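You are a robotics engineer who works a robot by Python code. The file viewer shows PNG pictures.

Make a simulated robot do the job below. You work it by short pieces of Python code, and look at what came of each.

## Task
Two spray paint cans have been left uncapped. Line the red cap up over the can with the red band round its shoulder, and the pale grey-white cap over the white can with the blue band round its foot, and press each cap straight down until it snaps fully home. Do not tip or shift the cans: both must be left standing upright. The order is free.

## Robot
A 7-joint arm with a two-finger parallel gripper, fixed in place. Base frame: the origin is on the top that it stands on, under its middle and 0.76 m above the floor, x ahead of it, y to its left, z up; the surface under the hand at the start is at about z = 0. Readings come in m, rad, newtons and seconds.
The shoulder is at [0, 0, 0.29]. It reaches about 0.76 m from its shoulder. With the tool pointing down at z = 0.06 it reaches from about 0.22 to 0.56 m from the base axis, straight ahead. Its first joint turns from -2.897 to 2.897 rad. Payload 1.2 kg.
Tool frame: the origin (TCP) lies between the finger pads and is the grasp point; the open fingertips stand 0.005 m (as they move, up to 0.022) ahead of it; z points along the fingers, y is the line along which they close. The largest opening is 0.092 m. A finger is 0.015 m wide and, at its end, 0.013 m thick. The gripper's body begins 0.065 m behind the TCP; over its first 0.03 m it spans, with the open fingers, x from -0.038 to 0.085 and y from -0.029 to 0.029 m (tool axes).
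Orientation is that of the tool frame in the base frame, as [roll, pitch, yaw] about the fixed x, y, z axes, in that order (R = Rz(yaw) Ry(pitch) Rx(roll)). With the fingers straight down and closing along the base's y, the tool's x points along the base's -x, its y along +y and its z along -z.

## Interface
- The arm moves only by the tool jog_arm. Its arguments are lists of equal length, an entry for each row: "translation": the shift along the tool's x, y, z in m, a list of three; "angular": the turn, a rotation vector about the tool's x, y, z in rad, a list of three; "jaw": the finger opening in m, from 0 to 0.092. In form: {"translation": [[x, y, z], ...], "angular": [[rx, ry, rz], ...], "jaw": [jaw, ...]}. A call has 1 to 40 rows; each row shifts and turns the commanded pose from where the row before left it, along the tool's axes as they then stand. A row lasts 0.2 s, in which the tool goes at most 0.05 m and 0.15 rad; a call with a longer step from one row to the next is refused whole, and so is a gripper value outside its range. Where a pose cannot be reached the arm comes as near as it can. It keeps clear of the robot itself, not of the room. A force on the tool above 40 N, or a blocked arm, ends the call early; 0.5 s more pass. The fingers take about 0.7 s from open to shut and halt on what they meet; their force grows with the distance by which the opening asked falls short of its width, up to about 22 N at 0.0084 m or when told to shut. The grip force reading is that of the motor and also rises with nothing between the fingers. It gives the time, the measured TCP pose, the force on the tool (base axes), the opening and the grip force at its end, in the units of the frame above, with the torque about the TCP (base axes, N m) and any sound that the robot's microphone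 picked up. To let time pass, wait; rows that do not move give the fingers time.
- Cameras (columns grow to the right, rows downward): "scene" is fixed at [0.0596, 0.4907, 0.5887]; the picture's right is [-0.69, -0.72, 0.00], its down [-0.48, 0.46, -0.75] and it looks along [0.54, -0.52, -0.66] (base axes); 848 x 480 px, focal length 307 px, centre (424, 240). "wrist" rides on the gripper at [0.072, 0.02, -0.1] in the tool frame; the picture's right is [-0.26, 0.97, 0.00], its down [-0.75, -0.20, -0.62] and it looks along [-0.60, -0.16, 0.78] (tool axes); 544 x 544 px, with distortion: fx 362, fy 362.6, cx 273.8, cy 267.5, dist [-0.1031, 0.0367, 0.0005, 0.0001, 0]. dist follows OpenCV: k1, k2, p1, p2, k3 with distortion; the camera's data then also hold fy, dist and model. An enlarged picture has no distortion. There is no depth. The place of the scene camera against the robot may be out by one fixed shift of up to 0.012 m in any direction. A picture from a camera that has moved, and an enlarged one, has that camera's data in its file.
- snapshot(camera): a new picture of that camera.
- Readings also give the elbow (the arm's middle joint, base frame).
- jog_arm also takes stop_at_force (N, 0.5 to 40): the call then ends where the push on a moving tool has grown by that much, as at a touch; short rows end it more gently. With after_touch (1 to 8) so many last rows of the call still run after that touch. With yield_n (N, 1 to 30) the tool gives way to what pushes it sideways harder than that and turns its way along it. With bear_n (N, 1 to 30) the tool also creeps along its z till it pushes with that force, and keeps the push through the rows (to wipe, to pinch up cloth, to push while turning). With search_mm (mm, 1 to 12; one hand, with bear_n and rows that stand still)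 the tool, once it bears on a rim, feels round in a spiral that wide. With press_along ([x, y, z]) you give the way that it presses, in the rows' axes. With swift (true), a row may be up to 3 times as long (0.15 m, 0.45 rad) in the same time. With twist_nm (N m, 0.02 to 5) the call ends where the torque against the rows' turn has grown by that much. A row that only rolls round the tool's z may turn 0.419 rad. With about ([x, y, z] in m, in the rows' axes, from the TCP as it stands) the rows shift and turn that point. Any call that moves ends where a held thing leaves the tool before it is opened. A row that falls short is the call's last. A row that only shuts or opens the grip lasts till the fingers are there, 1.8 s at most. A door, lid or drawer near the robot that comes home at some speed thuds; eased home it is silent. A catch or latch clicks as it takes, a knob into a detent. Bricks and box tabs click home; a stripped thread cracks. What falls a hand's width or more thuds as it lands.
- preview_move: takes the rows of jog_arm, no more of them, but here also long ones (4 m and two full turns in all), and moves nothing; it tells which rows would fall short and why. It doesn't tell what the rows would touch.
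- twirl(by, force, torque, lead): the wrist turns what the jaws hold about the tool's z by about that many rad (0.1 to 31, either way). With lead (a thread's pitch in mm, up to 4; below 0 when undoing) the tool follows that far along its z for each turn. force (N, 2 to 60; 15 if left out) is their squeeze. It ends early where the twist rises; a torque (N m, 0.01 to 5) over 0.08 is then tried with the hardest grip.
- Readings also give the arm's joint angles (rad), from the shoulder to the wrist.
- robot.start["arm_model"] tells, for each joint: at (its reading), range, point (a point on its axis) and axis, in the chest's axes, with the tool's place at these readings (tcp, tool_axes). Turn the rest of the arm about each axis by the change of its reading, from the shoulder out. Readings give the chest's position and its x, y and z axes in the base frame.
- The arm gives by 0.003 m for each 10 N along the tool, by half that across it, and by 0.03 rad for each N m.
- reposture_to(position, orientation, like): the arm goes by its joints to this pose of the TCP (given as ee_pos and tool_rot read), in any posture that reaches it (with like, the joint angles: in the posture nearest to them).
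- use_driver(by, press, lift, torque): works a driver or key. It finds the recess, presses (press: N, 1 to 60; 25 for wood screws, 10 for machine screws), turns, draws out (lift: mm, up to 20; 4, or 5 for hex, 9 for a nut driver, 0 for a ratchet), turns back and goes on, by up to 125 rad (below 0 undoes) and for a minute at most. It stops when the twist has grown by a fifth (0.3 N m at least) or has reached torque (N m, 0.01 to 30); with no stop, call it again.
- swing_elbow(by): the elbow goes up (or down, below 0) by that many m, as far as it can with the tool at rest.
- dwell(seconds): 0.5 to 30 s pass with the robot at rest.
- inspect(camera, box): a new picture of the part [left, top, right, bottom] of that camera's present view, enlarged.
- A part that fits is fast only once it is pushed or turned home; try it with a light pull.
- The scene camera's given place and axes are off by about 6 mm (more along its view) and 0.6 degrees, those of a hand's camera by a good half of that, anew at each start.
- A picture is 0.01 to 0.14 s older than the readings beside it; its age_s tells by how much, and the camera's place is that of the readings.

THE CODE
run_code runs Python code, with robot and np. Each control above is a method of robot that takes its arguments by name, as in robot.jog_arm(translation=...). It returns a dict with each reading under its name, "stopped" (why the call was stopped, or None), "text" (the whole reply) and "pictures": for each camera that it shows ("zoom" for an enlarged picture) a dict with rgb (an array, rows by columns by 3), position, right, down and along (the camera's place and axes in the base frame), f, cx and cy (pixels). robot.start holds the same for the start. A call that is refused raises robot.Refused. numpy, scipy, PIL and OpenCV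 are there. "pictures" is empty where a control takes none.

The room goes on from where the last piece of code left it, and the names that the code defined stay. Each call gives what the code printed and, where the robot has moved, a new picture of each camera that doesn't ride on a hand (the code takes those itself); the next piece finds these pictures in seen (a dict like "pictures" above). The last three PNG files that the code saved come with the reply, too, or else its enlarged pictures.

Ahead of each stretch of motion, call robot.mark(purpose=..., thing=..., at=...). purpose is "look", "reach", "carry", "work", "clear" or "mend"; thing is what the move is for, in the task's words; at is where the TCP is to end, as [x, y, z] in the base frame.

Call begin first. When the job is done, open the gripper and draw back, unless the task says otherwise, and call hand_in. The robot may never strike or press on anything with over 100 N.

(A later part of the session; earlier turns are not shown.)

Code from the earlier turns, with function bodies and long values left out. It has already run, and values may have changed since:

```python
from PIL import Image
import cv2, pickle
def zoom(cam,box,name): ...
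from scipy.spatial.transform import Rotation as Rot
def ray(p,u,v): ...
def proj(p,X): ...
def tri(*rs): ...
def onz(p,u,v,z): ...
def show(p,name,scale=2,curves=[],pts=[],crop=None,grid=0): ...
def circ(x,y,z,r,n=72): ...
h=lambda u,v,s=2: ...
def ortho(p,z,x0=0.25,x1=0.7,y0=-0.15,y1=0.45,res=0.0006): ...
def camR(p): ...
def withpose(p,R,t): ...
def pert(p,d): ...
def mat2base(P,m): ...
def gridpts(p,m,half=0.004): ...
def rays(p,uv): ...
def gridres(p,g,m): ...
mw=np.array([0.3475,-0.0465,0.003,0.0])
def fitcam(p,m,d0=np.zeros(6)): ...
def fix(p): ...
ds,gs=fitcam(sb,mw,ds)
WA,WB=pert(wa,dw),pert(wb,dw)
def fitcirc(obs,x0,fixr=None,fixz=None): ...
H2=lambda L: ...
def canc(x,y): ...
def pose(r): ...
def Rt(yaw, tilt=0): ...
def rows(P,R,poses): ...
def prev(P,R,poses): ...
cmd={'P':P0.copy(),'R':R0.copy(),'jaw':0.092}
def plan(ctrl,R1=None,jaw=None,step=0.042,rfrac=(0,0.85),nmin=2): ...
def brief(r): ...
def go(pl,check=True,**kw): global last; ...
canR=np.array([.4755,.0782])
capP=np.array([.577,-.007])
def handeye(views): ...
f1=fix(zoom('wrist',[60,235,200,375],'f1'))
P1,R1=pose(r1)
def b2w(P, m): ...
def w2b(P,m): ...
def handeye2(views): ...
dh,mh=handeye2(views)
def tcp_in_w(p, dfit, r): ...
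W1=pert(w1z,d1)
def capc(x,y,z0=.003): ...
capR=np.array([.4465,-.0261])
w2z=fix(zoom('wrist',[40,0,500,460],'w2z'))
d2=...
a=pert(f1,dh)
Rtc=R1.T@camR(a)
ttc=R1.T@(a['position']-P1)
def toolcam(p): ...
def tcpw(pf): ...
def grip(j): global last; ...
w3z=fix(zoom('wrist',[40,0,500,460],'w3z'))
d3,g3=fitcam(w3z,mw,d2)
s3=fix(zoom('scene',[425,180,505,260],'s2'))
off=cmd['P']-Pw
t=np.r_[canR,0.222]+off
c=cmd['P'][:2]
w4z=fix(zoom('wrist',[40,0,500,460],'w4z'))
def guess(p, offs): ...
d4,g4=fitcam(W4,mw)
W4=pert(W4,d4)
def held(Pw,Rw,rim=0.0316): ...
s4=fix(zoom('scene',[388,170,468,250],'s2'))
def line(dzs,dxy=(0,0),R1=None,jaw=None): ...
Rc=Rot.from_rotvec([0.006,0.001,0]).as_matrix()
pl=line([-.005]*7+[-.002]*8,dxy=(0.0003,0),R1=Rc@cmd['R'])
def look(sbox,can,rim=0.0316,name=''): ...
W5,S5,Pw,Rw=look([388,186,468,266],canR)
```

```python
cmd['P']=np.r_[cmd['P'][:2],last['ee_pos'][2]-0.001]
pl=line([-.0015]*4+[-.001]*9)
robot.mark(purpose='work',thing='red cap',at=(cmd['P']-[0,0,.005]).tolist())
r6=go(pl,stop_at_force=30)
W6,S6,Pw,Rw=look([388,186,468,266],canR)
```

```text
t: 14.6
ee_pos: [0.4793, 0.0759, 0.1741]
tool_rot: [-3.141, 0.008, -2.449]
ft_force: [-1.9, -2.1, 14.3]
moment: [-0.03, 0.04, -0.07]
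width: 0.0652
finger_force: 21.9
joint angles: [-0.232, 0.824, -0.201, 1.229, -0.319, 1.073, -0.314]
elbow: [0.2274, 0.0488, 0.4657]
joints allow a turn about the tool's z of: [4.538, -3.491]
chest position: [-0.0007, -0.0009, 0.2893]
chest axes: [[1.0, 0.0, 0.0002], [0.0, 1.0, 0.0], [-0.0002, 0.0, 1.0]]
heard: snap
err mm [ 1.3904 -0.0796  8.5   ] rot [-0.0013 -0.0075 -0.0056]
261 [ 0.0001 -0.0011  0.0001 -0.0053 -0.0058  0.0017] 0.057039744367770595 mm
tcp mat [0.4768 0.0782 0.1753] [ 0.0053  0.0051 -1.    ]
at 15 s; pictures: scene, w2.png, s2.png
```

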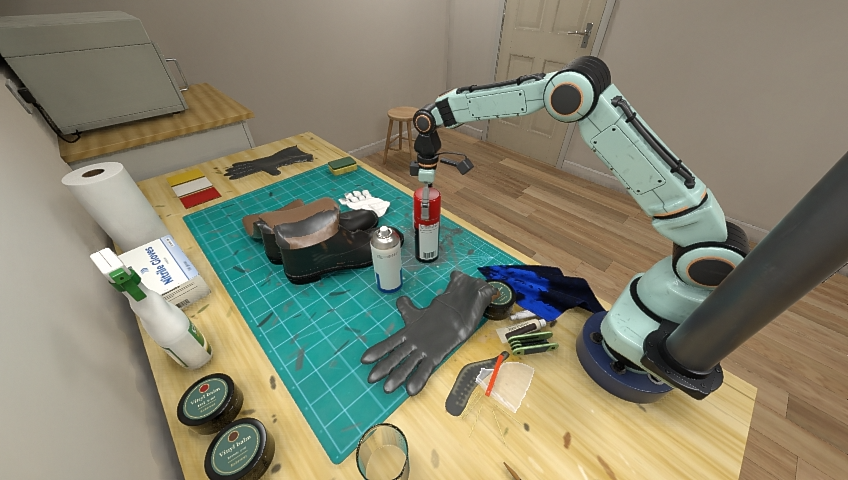

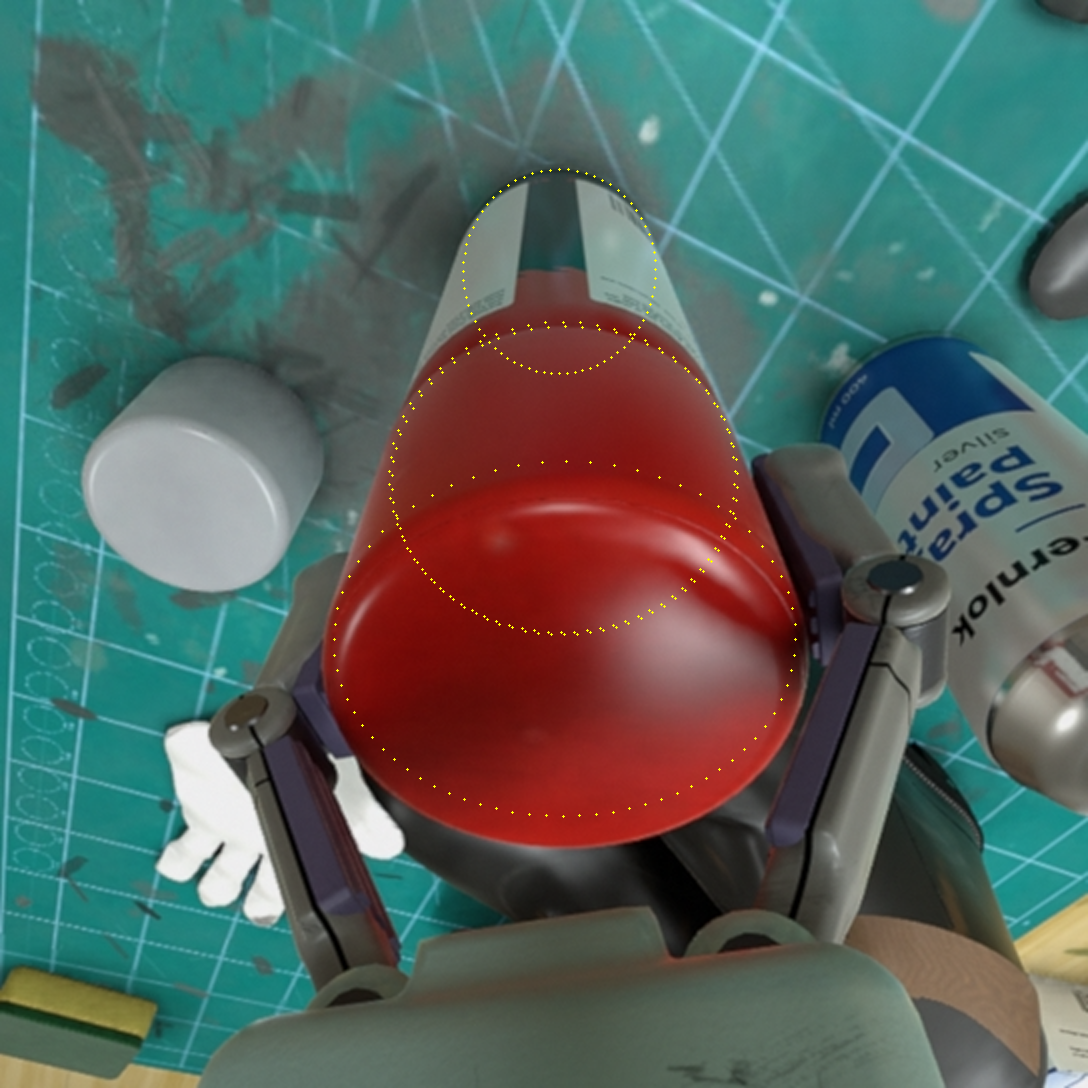

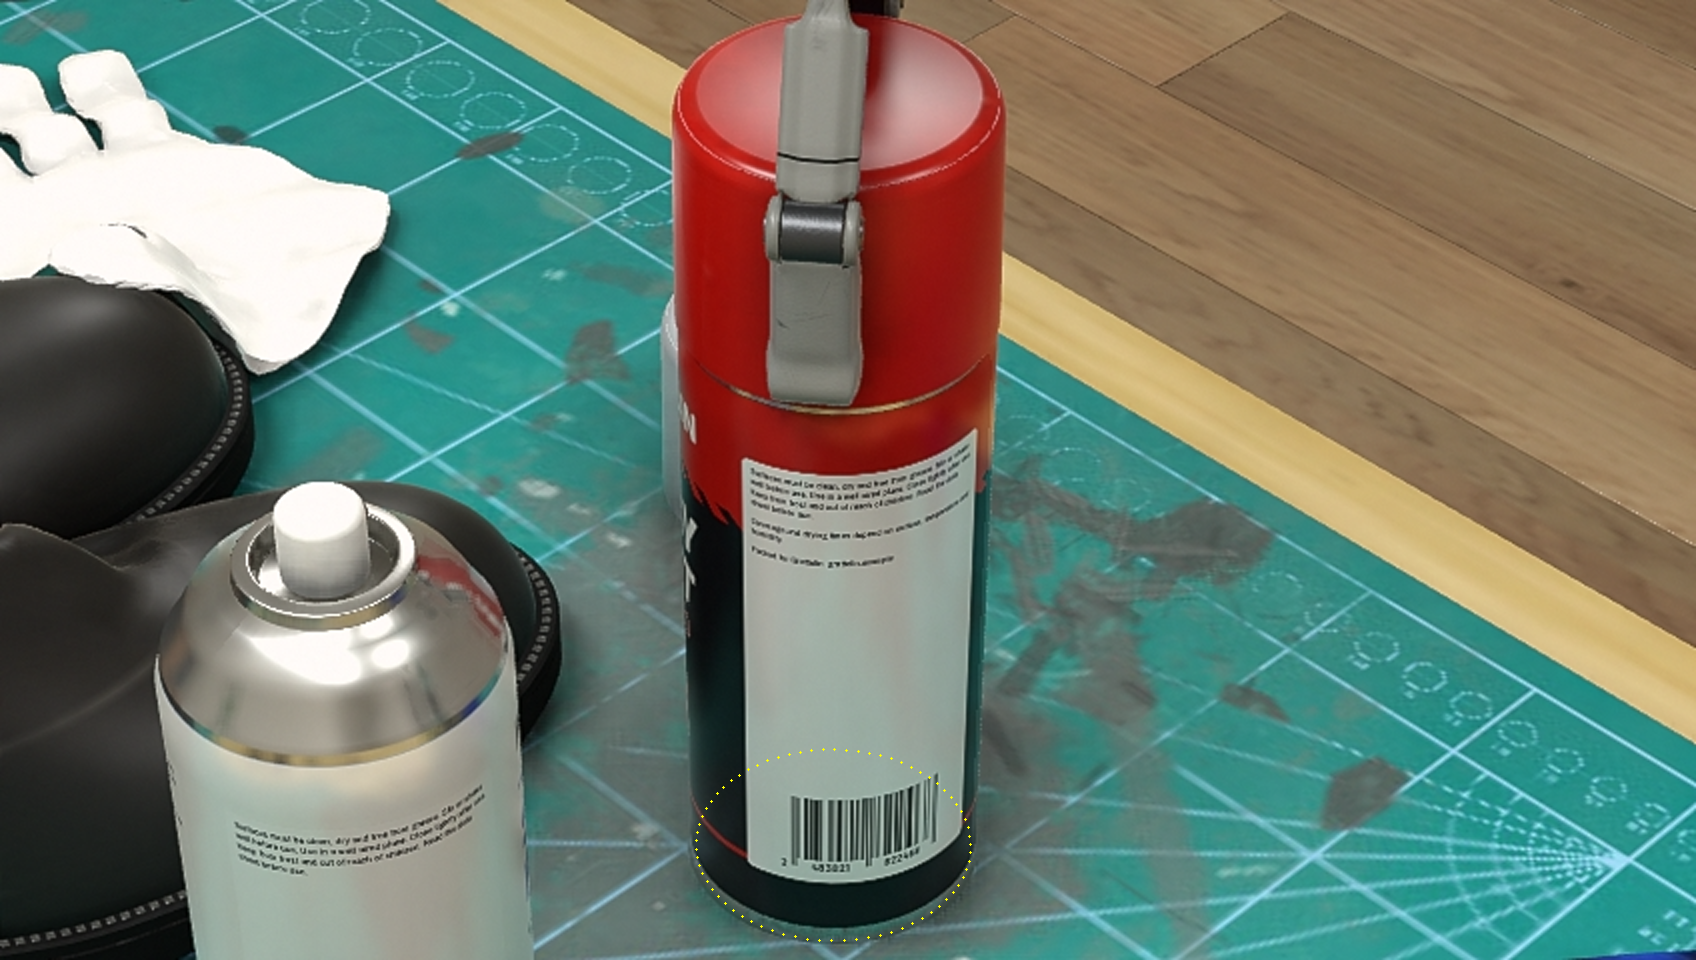

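```python
a=np.hstack([cv2.resize(S['rgb'][130:250,320:520],None,fx=4,fy=4,interpolation=cv2.INTER_CUBIC) for S in (S5,S6)])
b=np.hstack([cv2.resize(s4['rgb'][226:346,320:520],None,fx=4,fy=4,interpolation=cv2.INTER_CUBIC),cv2.resize(S6['rgb'][290:410,70:270],None,fx=4,fy=4,interpolation=cv2.INTER_CUBIC)])
Image.fromarray(np.vstack([a,b])).save('seam.png')
wq=fix(zoom('wrist',[425,250,544,369],'wq'));show(wq,'wq')
wq2=fix(zoom('wrist',[180,80,370,270],'wq2'));show(wq2,'wq2')
```

```text
wq {'position': array([0.4112, 0.0428, 0.2733]), 'right': array([-0.4143,  0.9101,  0.004 ]), 'down': array([0.7075, 0.3192, 0.6304]), 'along': array([ 0.5725,  0.264 , -0.7762]), 'f': 1494.1, 'cx': -635.2, 'cy': 89.3, 'age_s': 0.033} (544, 544, 3)
wq2 {'position': array([0.4112, 0.0428, 0.2733]), 'right': array([-0.4143,  0.9101,  0.004 ]), 'down': array([0.7075, 0.3192, 0.6304]), 'along': array([ 0.5725,  0.264 , -0.7762]), 'f': 1002.2, 'cx': 268.5, 'cy': 536.5, 'age_s': 0.033} (544, 544, 3)
at 15 s; pictures: seam.png, wq.png, wq2.png
```

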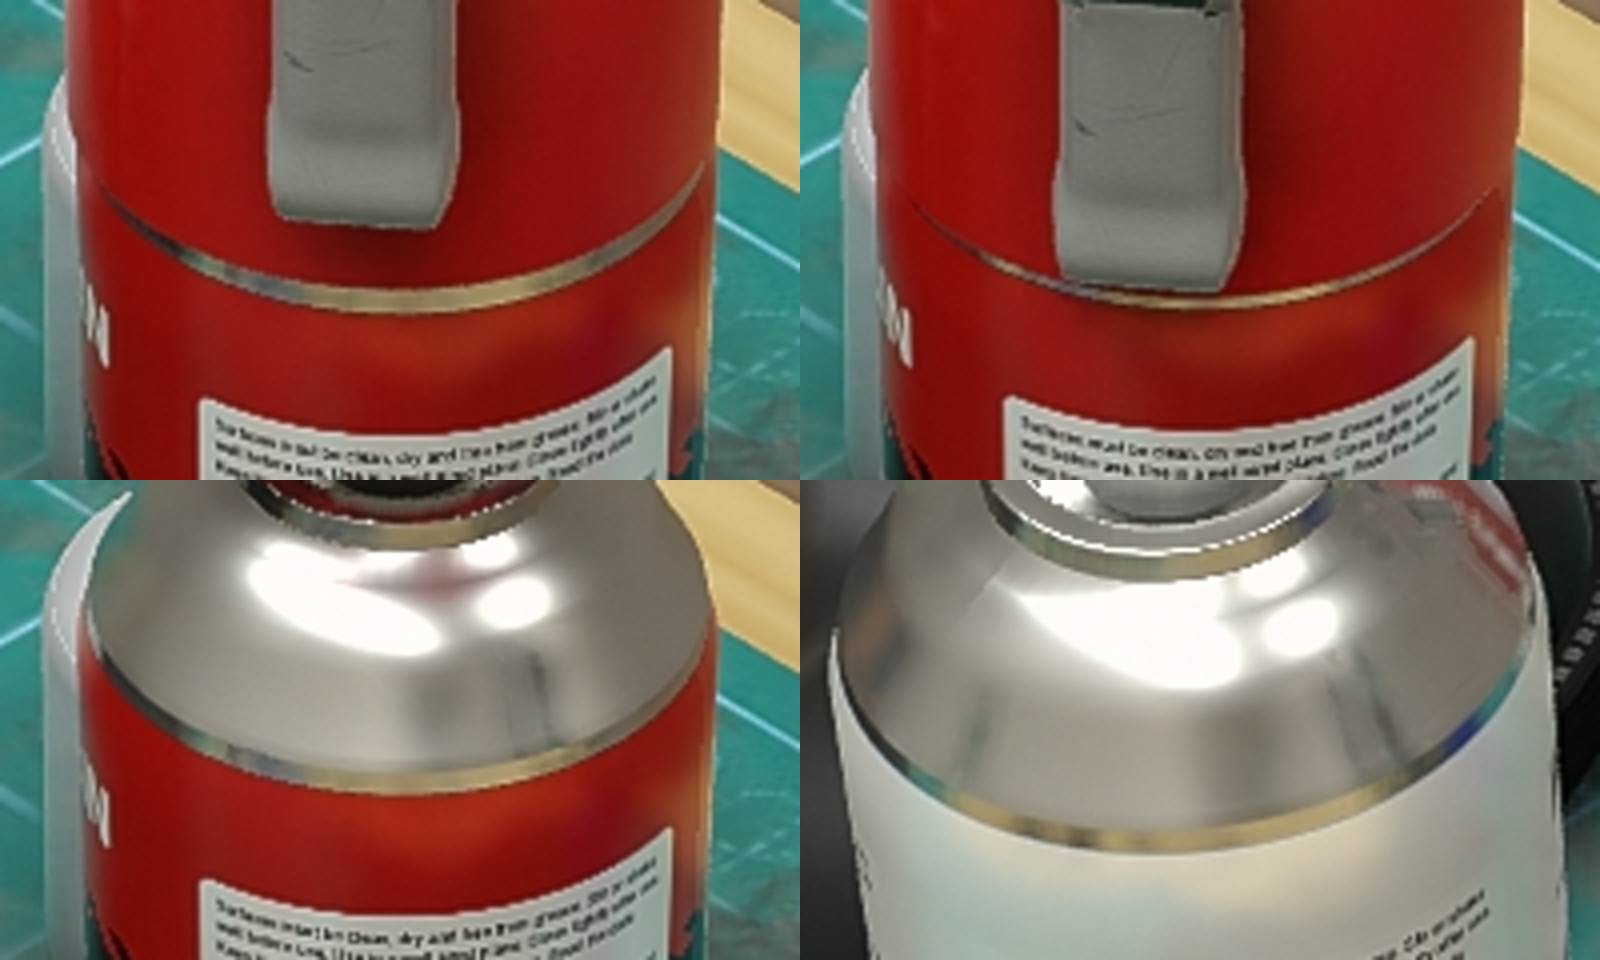

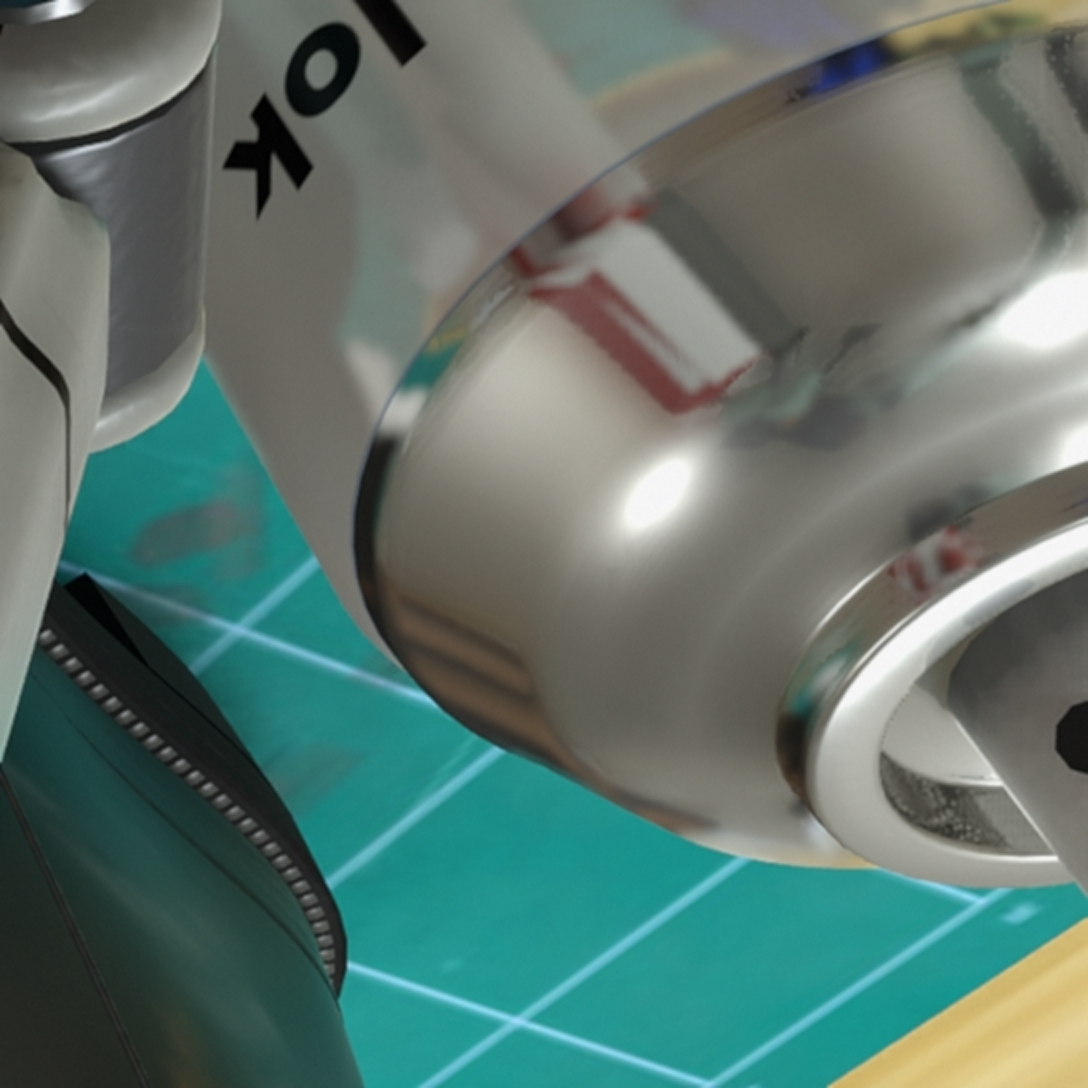

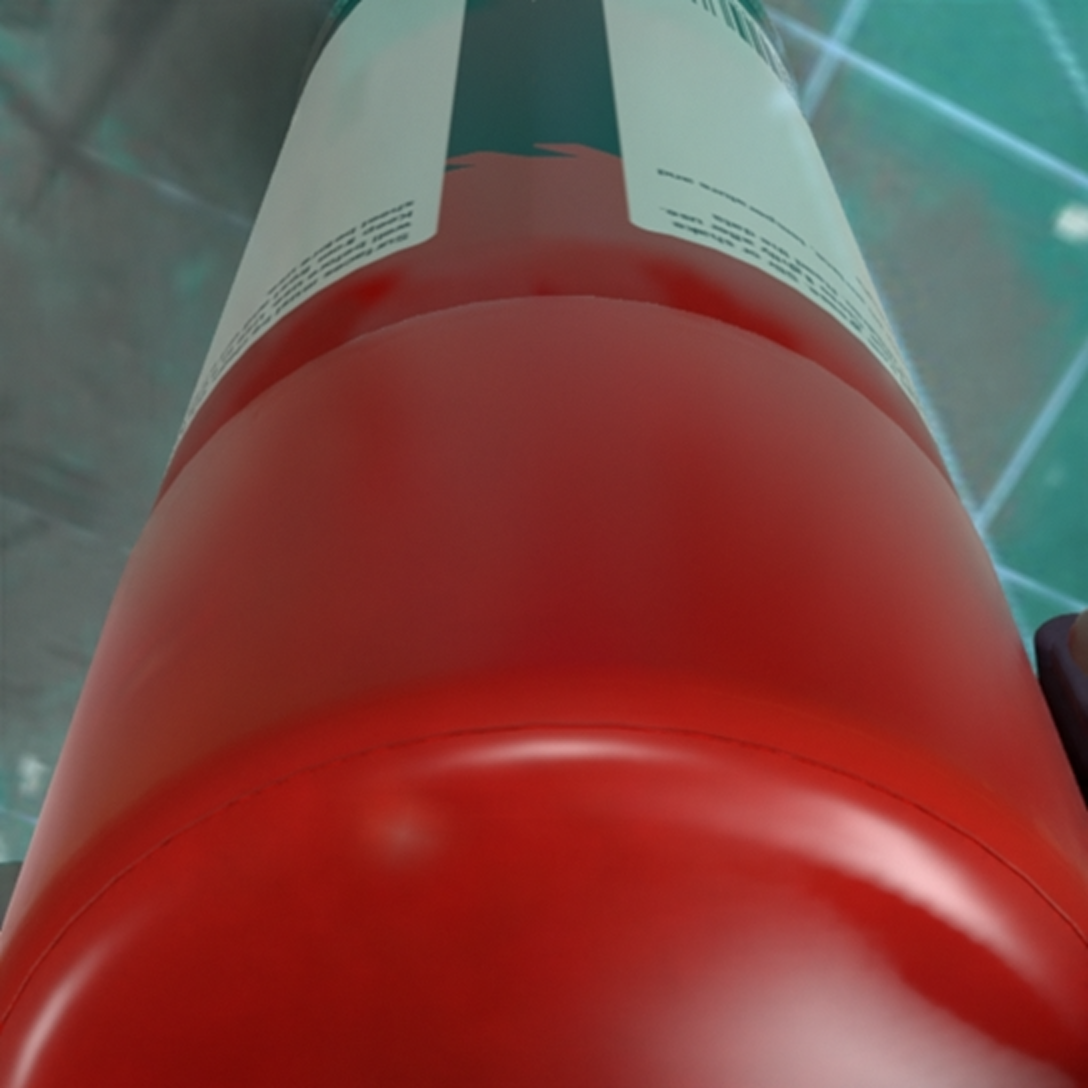

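```python
pl=line([.003,.002,.0015,.001,.0005,0,0,0])
robot.mark(purpose='work',thing='red cap',at=pl['poses'][-1][0].tolist())
r7=go(pl)
W7,S7,Pw,Rw=look([388,186,468,266],canR,rim=0.0258)
```

```text
t: 16.3
ee_pos: [0.4779, 0.0761, 0.1737]
tool_rot: [3.139, 0.006, -2.445]
ft_force: [0.4, -0.1, -2.6]
mean force: [0.31, 0.15, -2.5]
moment: [-0.01, -0.08, 0.03]
width: 0.0652
finger_force: 21.8
joint angles: [-0.232, 0.822, -0.199, 1.229, -0.321, 1.075, -0.316]
elbow: [0.2274, 0.0488, 0.4657]
joints allow a turn about the tool's z of: [4.538, -3.491]
chest position: [-0.0006, -0.0009, 0.2893]
chest axes: [[1.0, 0.0, 0.0], [0.0, 1.0, 0.0], [0.0, 0.0, 1.0]]
err mm [-0.0096  0.1204  0.1   ] rot [-0.0002 -0.0039 -0.0015]
261 [-0.0002  0.0001  0.0004 -0.0028 -0.0014  0.0003] 0.0588189658278504 mm
tcp mat [0.476  0.079  0.1753] [ 0.002   0.0064 -1.    ]
at 16 s; pictures: scene, w2.png, s2.png
```

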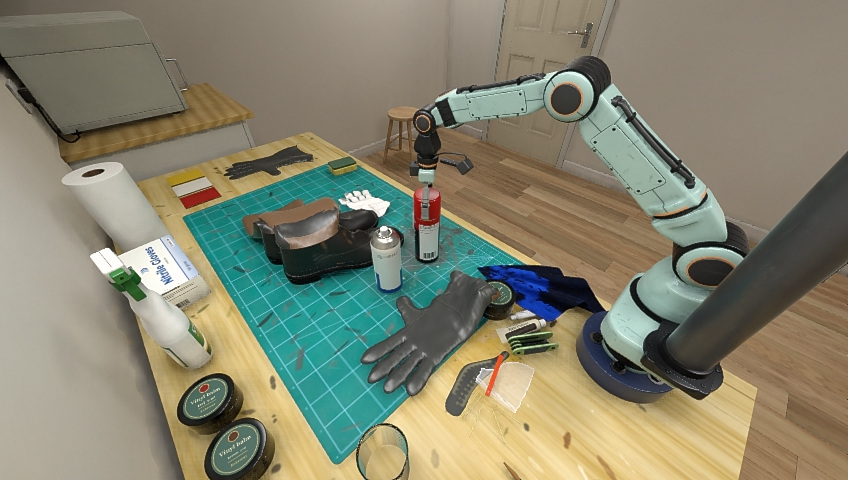

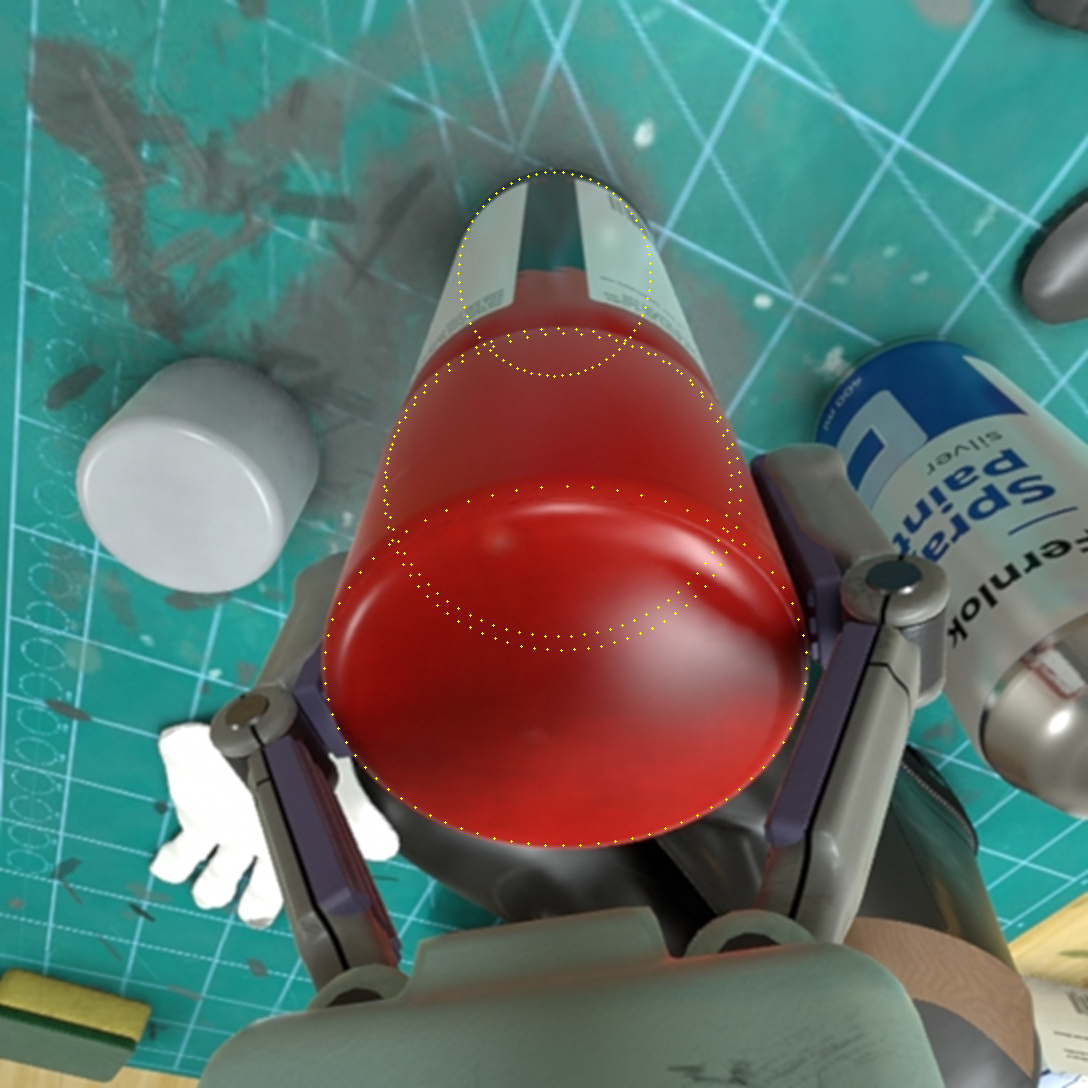

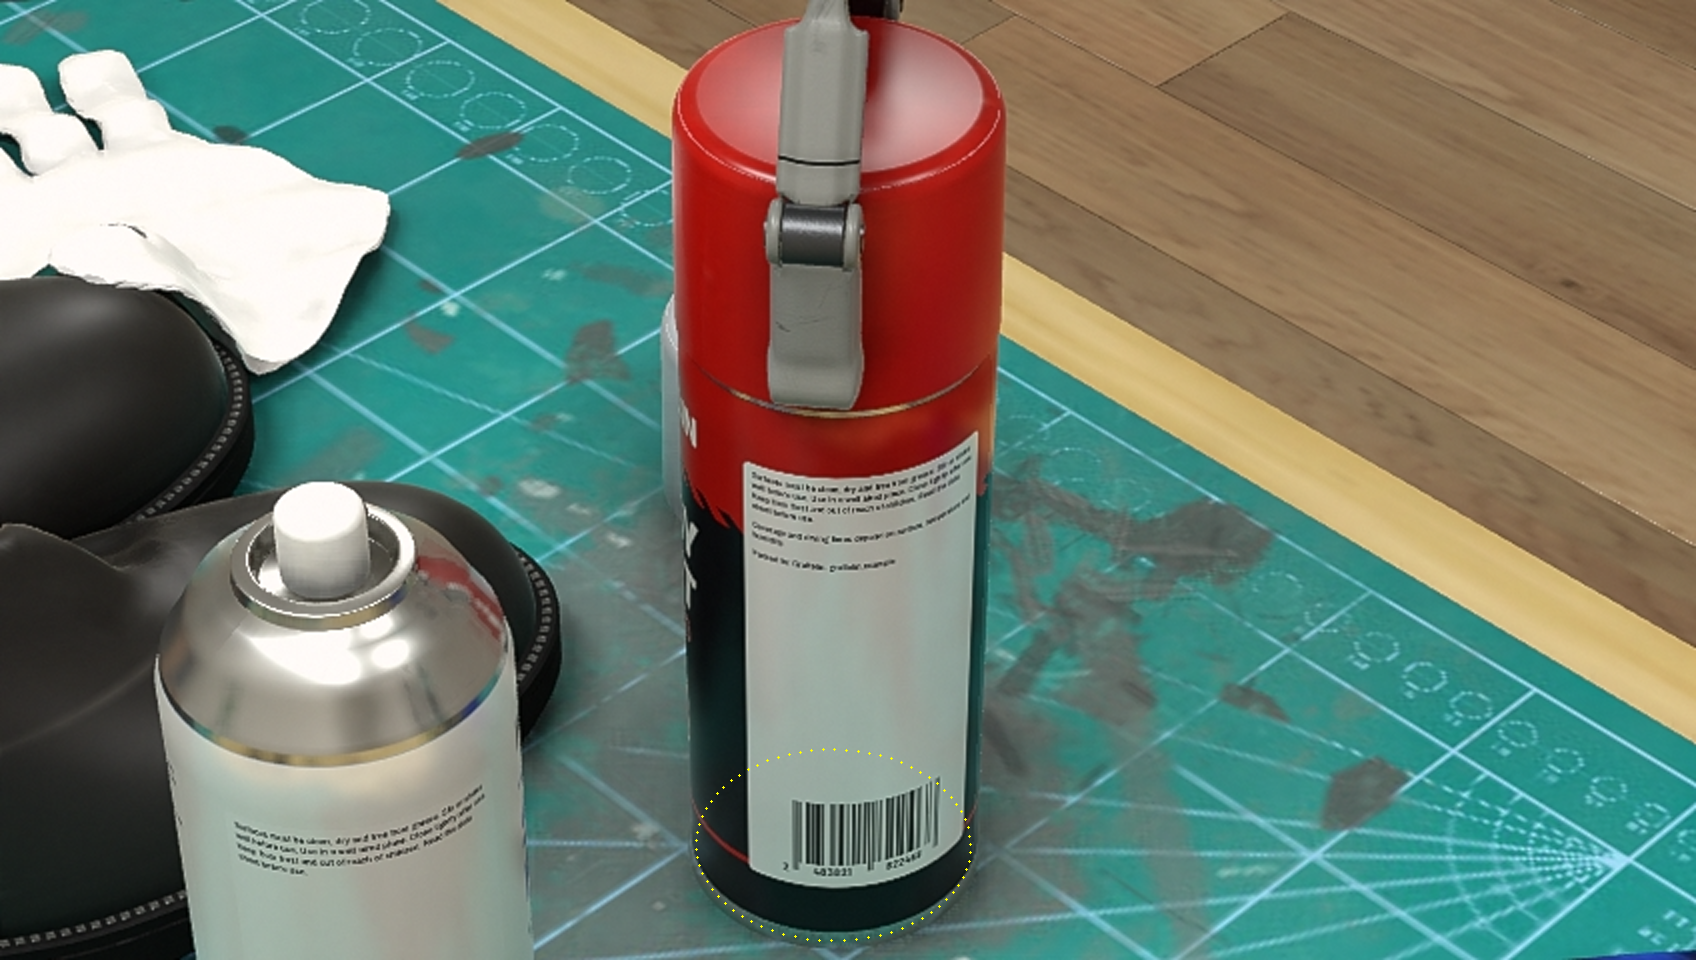

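```python
def steps(D,J,R1=None):
    R1=cmd['R'] if R1 is None else R1
    poses=[(cmd['P']+d,R1) for d in np.cumsum(np.array(D,float),0)]
    T,A=rows(cmd['P'],cmd['R'],poses)
    return dict(T=T,A=A,J=list(J),poses=poses)
robot.mark(purpose='work',thing='red cap',at=[0.4775,0.0752,0.222])
grip(0.078)
go(steps([[0,0,.018],[-.0005,-.0008,.026],[0,0,.012],[0,0,.003],[0,0,.0005],[0,0,-.002]],[.078,.078,.078,.072,.045,.024]))
pl=steps([[0,0,-.004]]*2+[[-.0003,.0001,-.002]]*8+[[0,0,0]]*2,[.024]*12)
r8=go(pl,stop_at_force=33)
W8,S8,Pw,Rw=look([388,180,468,260],canR,rim=0.0745)
```

```text
t: 17.1
ee_pos: [0.4791, 0.0759, 0.1753]
tool_rot: [3.14, 0.006, -2.445]
ft_force: [-0.6, -0.1, -0.3]
mean force: [0.32, -0.35, -1.36]
moment: [0.02, -0.01, 0.0]
width: 0.0788
finger_force: 0.0
joint angles: [-0.23, 0.82, -0.199, 1.227, -0.321, 1.079, -0.316]
elbow: [0.2266, 0.0487, 0.4642]
joints allow a turn about the tool's z of: [4.538, -3.491]
chest position: [-0.0006, -0.0009, 0.2893]
chest axes: [[1.0, 0.0, 0.0], [0.0, 1.0, 0.0], [0.0, 0.0, 1.0]]
t: 19.3
ee_pos: [0.479, 0.0747, 0.2326]
tool_rot: [3.14, 0.006, -2.445]
ft_force: [-0.2, 0.0, 0.0]
moment: [-0.01, -0.02, 0.0]
width: 0.0236
finger_force: 0.0
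joint angles: [-0.195, 0.754, -0.147, 1.126, -0.335, 1.248, -0.288]
elbow: [0.2161, 0.0369, 0.4811]
joints allow a turn about the tool's z of: [4.712, -3.665]
chest position: [-0.0006, -0.0009, 0.2893]
chest axes: [[1.0, 0.0, 0.0], [0.0, 1.0, 0.0], [0.0, 0.0, 1.0]]
err mm [ 1.5904 -0.4796  1.5   ] rot [-0.0009 -0.0046 -0.0015]
t: 21.9
ee_pos: [0.4787, 0.0755, 0.2222]
tool_rot: [-3.133, 0.02, -2.445]
ft_force: [1.9, 1.2, 32.8]
mean force: [2.52, 1.13, 31.64]
moment: [-0.14, -0.08, 0.01]
width: 0.0263
finger_force: 5.1
joint angles: [-0.218, 0.747, -0.176, 1.182, -0.328, 1.182, -0.298]
elbow: [0.2169, 0.0426, 0.4832]
joints allow a turn about the tool's z of: [4.538, -3.491]
chest position: [-0.0007, -0.0009, 0.2893]
chest axes: [[1.0, 0.0, 0.0005], [0.0, 1.0, 0.0001], [-0.0005, -0.0001, 1.0]]
err mm [ 3.6904 -0.4796 15.1   ] rot [ 0.0003 -0.0218 -0.0017]
183 [ 0.0045 -0.0078 -0.004  -0.0193 -0.008  -0.002 ] 0.03375289414098148 mm
tcp mat [0.4686 0.0789 0.2234] [ 0.0197  0.0073 -0.9998]
at 22 s; pictures: scene, w2.png, s2.png
```

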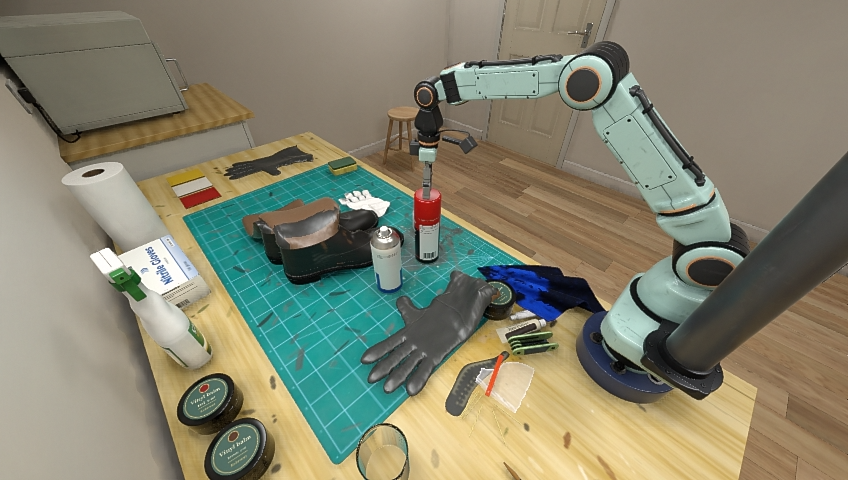

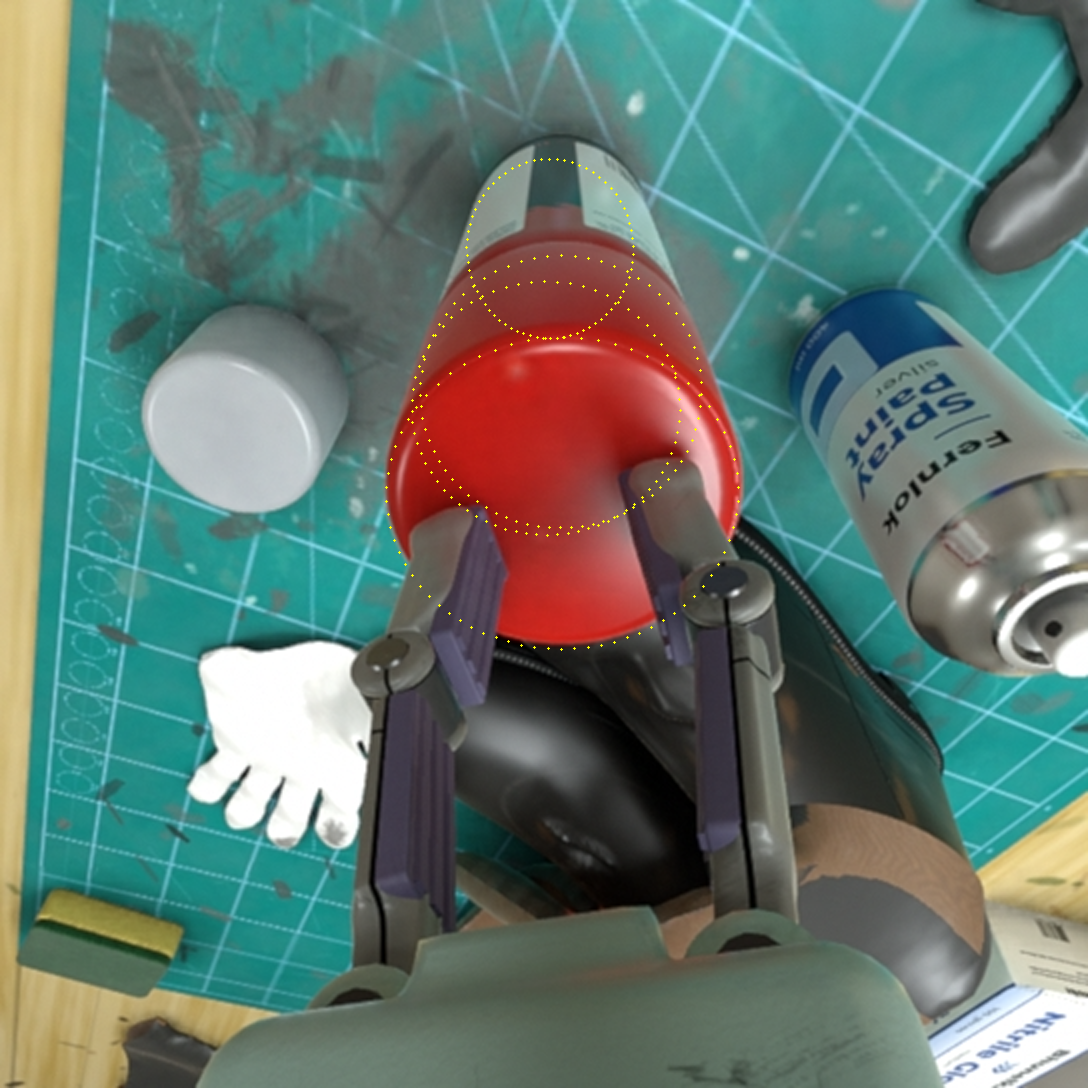

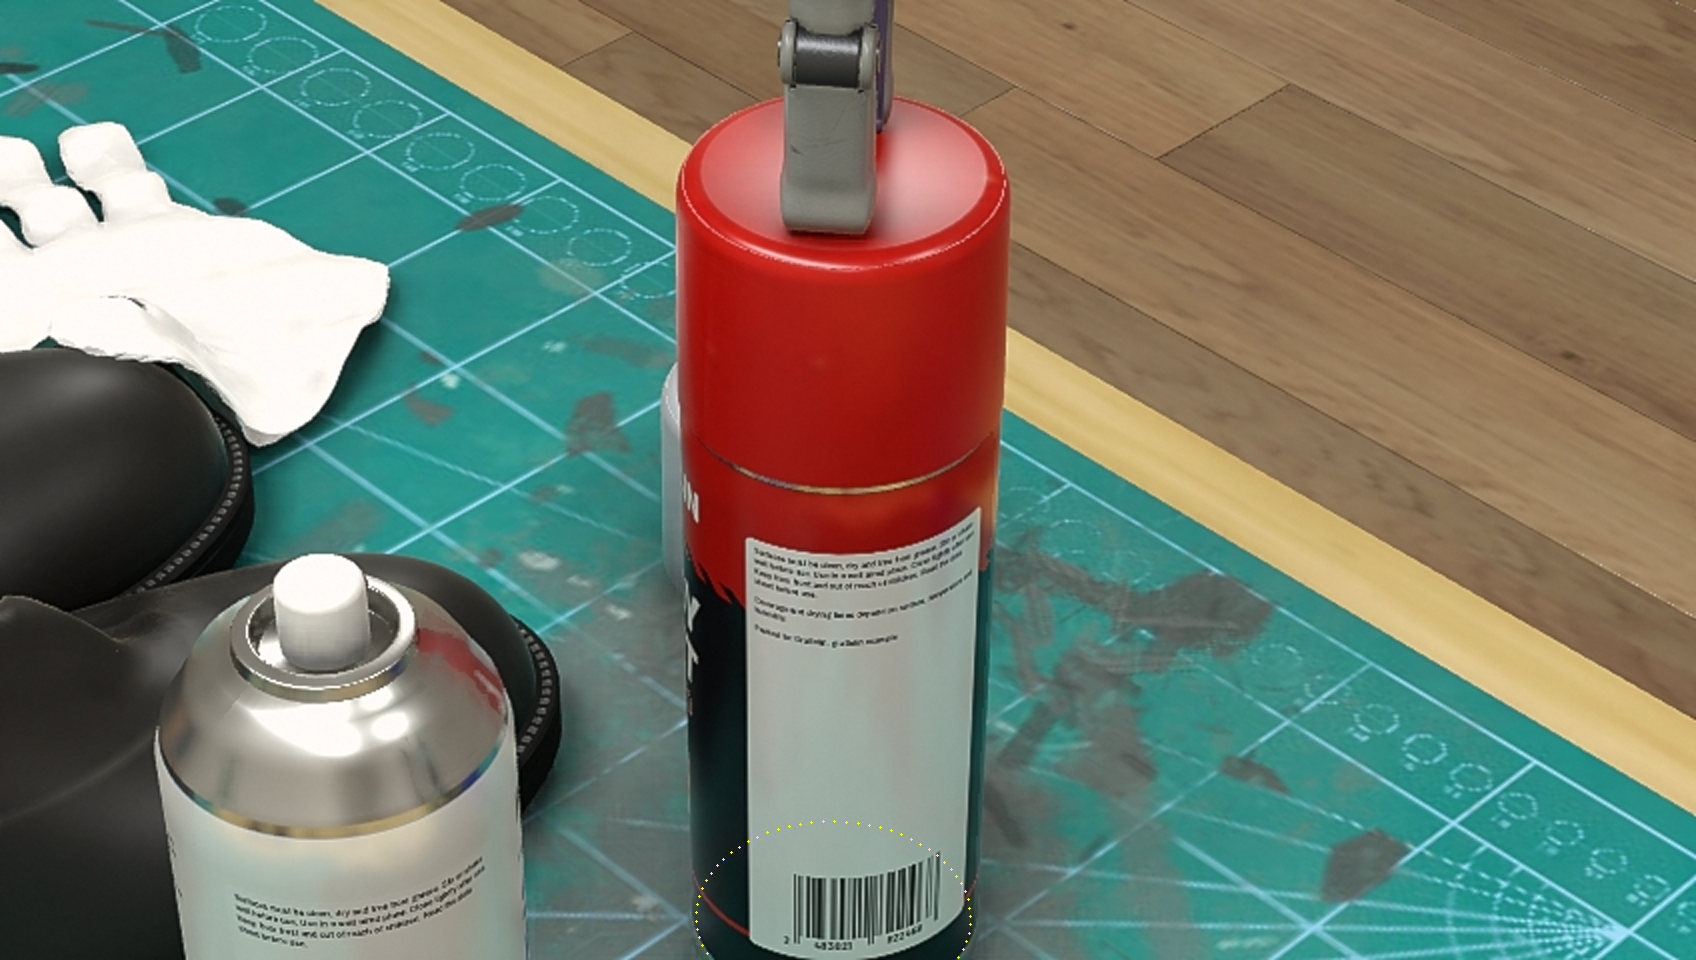

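```python
print('pale',fitcirc([(W5,H2([(91,470),(103,520),(150,566),(220,582),(270,566)])),(WA,H2([(431,825),(450,880),(500,923),(585,942),(660,920),(705,878)])),(W1,H2([(318,842),(350,887),(440,912),(505,893)]))],[.577,-.007,.052,.031]))
def toolpts():
    L=[]
    for sy in(1,-1):
        for x in(-.01,.01):
            L+=[[x,sy*.06,.006],[x,sy*.046,.006],[x,sy*.065,-.033],[x,sy*.05,-.06]]
        for x in(-.04,.04):
            L+=[[x,sy*.035,z] for z in(-.065,-.1,-.15,-.2)]
    L+=[[x,y,z] for x in(.06,.115) for y in(0,.055) for z in(-.085,-.14)]
    return np.array(L)
def clear(pl,can,top=0.203):
    out=[]
    for p,R in pl['poses']:
        Q=p-off+toolpts()@R.T
        dr=np.hypot(*(Q[:,:2]-can).T)-.033;dz=Q[:,2]-top
        out.append(np.hypot(np.maximum(dr,0),np.maximum(dz,0)).min())
    return np.array(out)
off=np.array([0.0021,-0.0022,-0.0028])
Rp=Rt(35,13)
t=np.r_[capP,0.09]+off
def cat(a,f):
    sv=dict(cmd);cmd['P'],cmd['R']=a['poses'][-1];cmd['jaw']=a['J'][-1]
    b=f();cmd.update(sv)
    return {k:a[k]+b[k] for k in a}
a=steps([[.001,-.0003,.007],[.0014,-.0005,.012],[0,0,.015]],[.024]*3)
pl=cat(a,lambda:plan([[.515,.02,.27],[.57,-.03,.27],[t[0],t[1]-.004,.19],t],Rp,jaw=0.088,step=0.036,rfrac=(0,0.5)))
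print(np.c_[[p for p,_ in pl['poses']],clear(pl,canR),pl['J']])
print(robot.preview_move(translation=pl['T'],angular=pl['A'],jaw=pl['J'])['text'])
pl2=cat(pl,lambda:plan([t-[0,0,.056]],step=.02))
print(robot.preview_move(translation=pl2['T'],angular=pl2['A'],jaw=pl2['J'])['text'])
pl2=cat(pl,lambda:plan([t-[-.012,0,.056]],step=.02))
print(robot.preview_move(translation=pl2['T'],angular=pl2['A'],jaw=pl2['J'])['text'])
```

```text
pale (array([ 0.5776, -0.0069,  0.052 ,  0.0312]), np.float64(1.42))
[[ 0.476   0.0757  0.2141  0.0151  0.024 ]
 [ 0.4774  0.0752  0.2261  0.0243  0.024 ]
 [ 0.4774  0.0752  0.2411  0.0376  0.024 ]
 [ 0.4837  0.0662  0.2455  0.0394  0.0295]
 [ 0.4975  0.0483  0.2525  0.0458  0.0406]
 [ 0.521   0.0221  0.2562  0.0489  0.0572]
 [ 0.5458 -0.0001  0.2452  0.0383  0.0738]
 [ 0.5638 -0.0112  0.2173  0.0304  0.088 ]
 [ 0.573  -0.0136  0.1832  0.0334  0.088 ]
 [ 0.5772 -0.0125  0.148   0.033   0.088 ]
 [ 0.5787 -0.0107  0.1176  0.033   0.088 ]
 [ 0.5791 -0.0096  0.0973  0.0325  0.088 ]
 [ 0.5791 -0.0092  0.0872  0.0323  0.088 ]]
every row is in reach
every row is in reach
every row is in reach
at 22 s; pictures: scene
```

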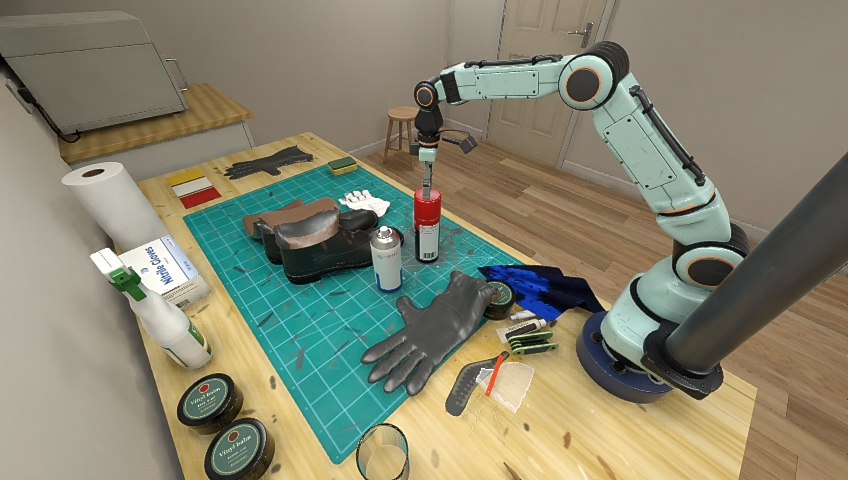

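```python
robot.mark(purpose='reach',thing='pale grey-white cap',at=[.5795,-.009,.034])
r9=go(pl)
def wristfit(box=[40,0,500,460]):
    P,R=pose(last)
    wz=fix(robot.inspect(camera='wrist',box=box)['pictures']['zoom'])
    W=withpose(wz,R@Rtc,P-[.0026,-.003,-.0016]+R@ttc)
    d,g=fitcam(W,mw);W=pert(W,d);Pw,Rw=tcpw(W);print('tcp mat',Pw,'z',Rw[:,2],'y',Rw[:,1])
    return W,Pw,Rw
W9,Pw,Rw=wristfit()
capP=np.array([.5773,-.007])
show(W9,'w2',curves=capc(*capP))
s=zoom('scene',[380,160,480,270],'s2')
```

```text
t: 25.2
ee_pos: [0.579, -0.0101, 0.0867]
tool_rot: [-3.138, 0.225, -2.533]
ft_force: [0.6, 0.4, 1.1]
moment: [0.05, 0.01, 0.02]
width: 0.0879
finger_force: 0.1
joint angles: [0.082, 1.258, -0.042, 0.695, -0.337, 0.988, -0.4]
elbow: [0.2835, -0.0244, 0.3491]
joints allow a turn about the tool's z of: [4.538, -3.142]
chest position: [-0.0006, -0.0009, 0.2893]
chest axes: [[1.0, 0.0, 0.0], [0.0, 1.0, 0.0], [0.0, 0.0, 1.0]]
err mm [-0.1 -0.9 -0.5] rot [-0.004  -0.0005 -0.0031]
127 [ 0.0003  0.0002  0.0005 -0.0004  0.002   0.0009] 0.06549704085506702 mm
tcp mat [ 0.5767 -0.0064  0.0882] z [ 0.1848  0.1267 -0.9746] y [-0.5718  0.8204 -0.0018]
s2 {'position': array([0.0596, 0.4907, 0.5887]), 'right': array([-0.6939, -0.7201,  0.    ]), 'down': array([-0.4764,  0.4591, -0.7498]), 'along': array([ 0.5399, -0.5203, -0.6616]), 'f': 1338.3, 'cx': 397.8, 'cy': 349.1, 'age_s': 0.077} (480, 848, 3)
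at 25 s; pictures: scene, w2.png, s2.png
```

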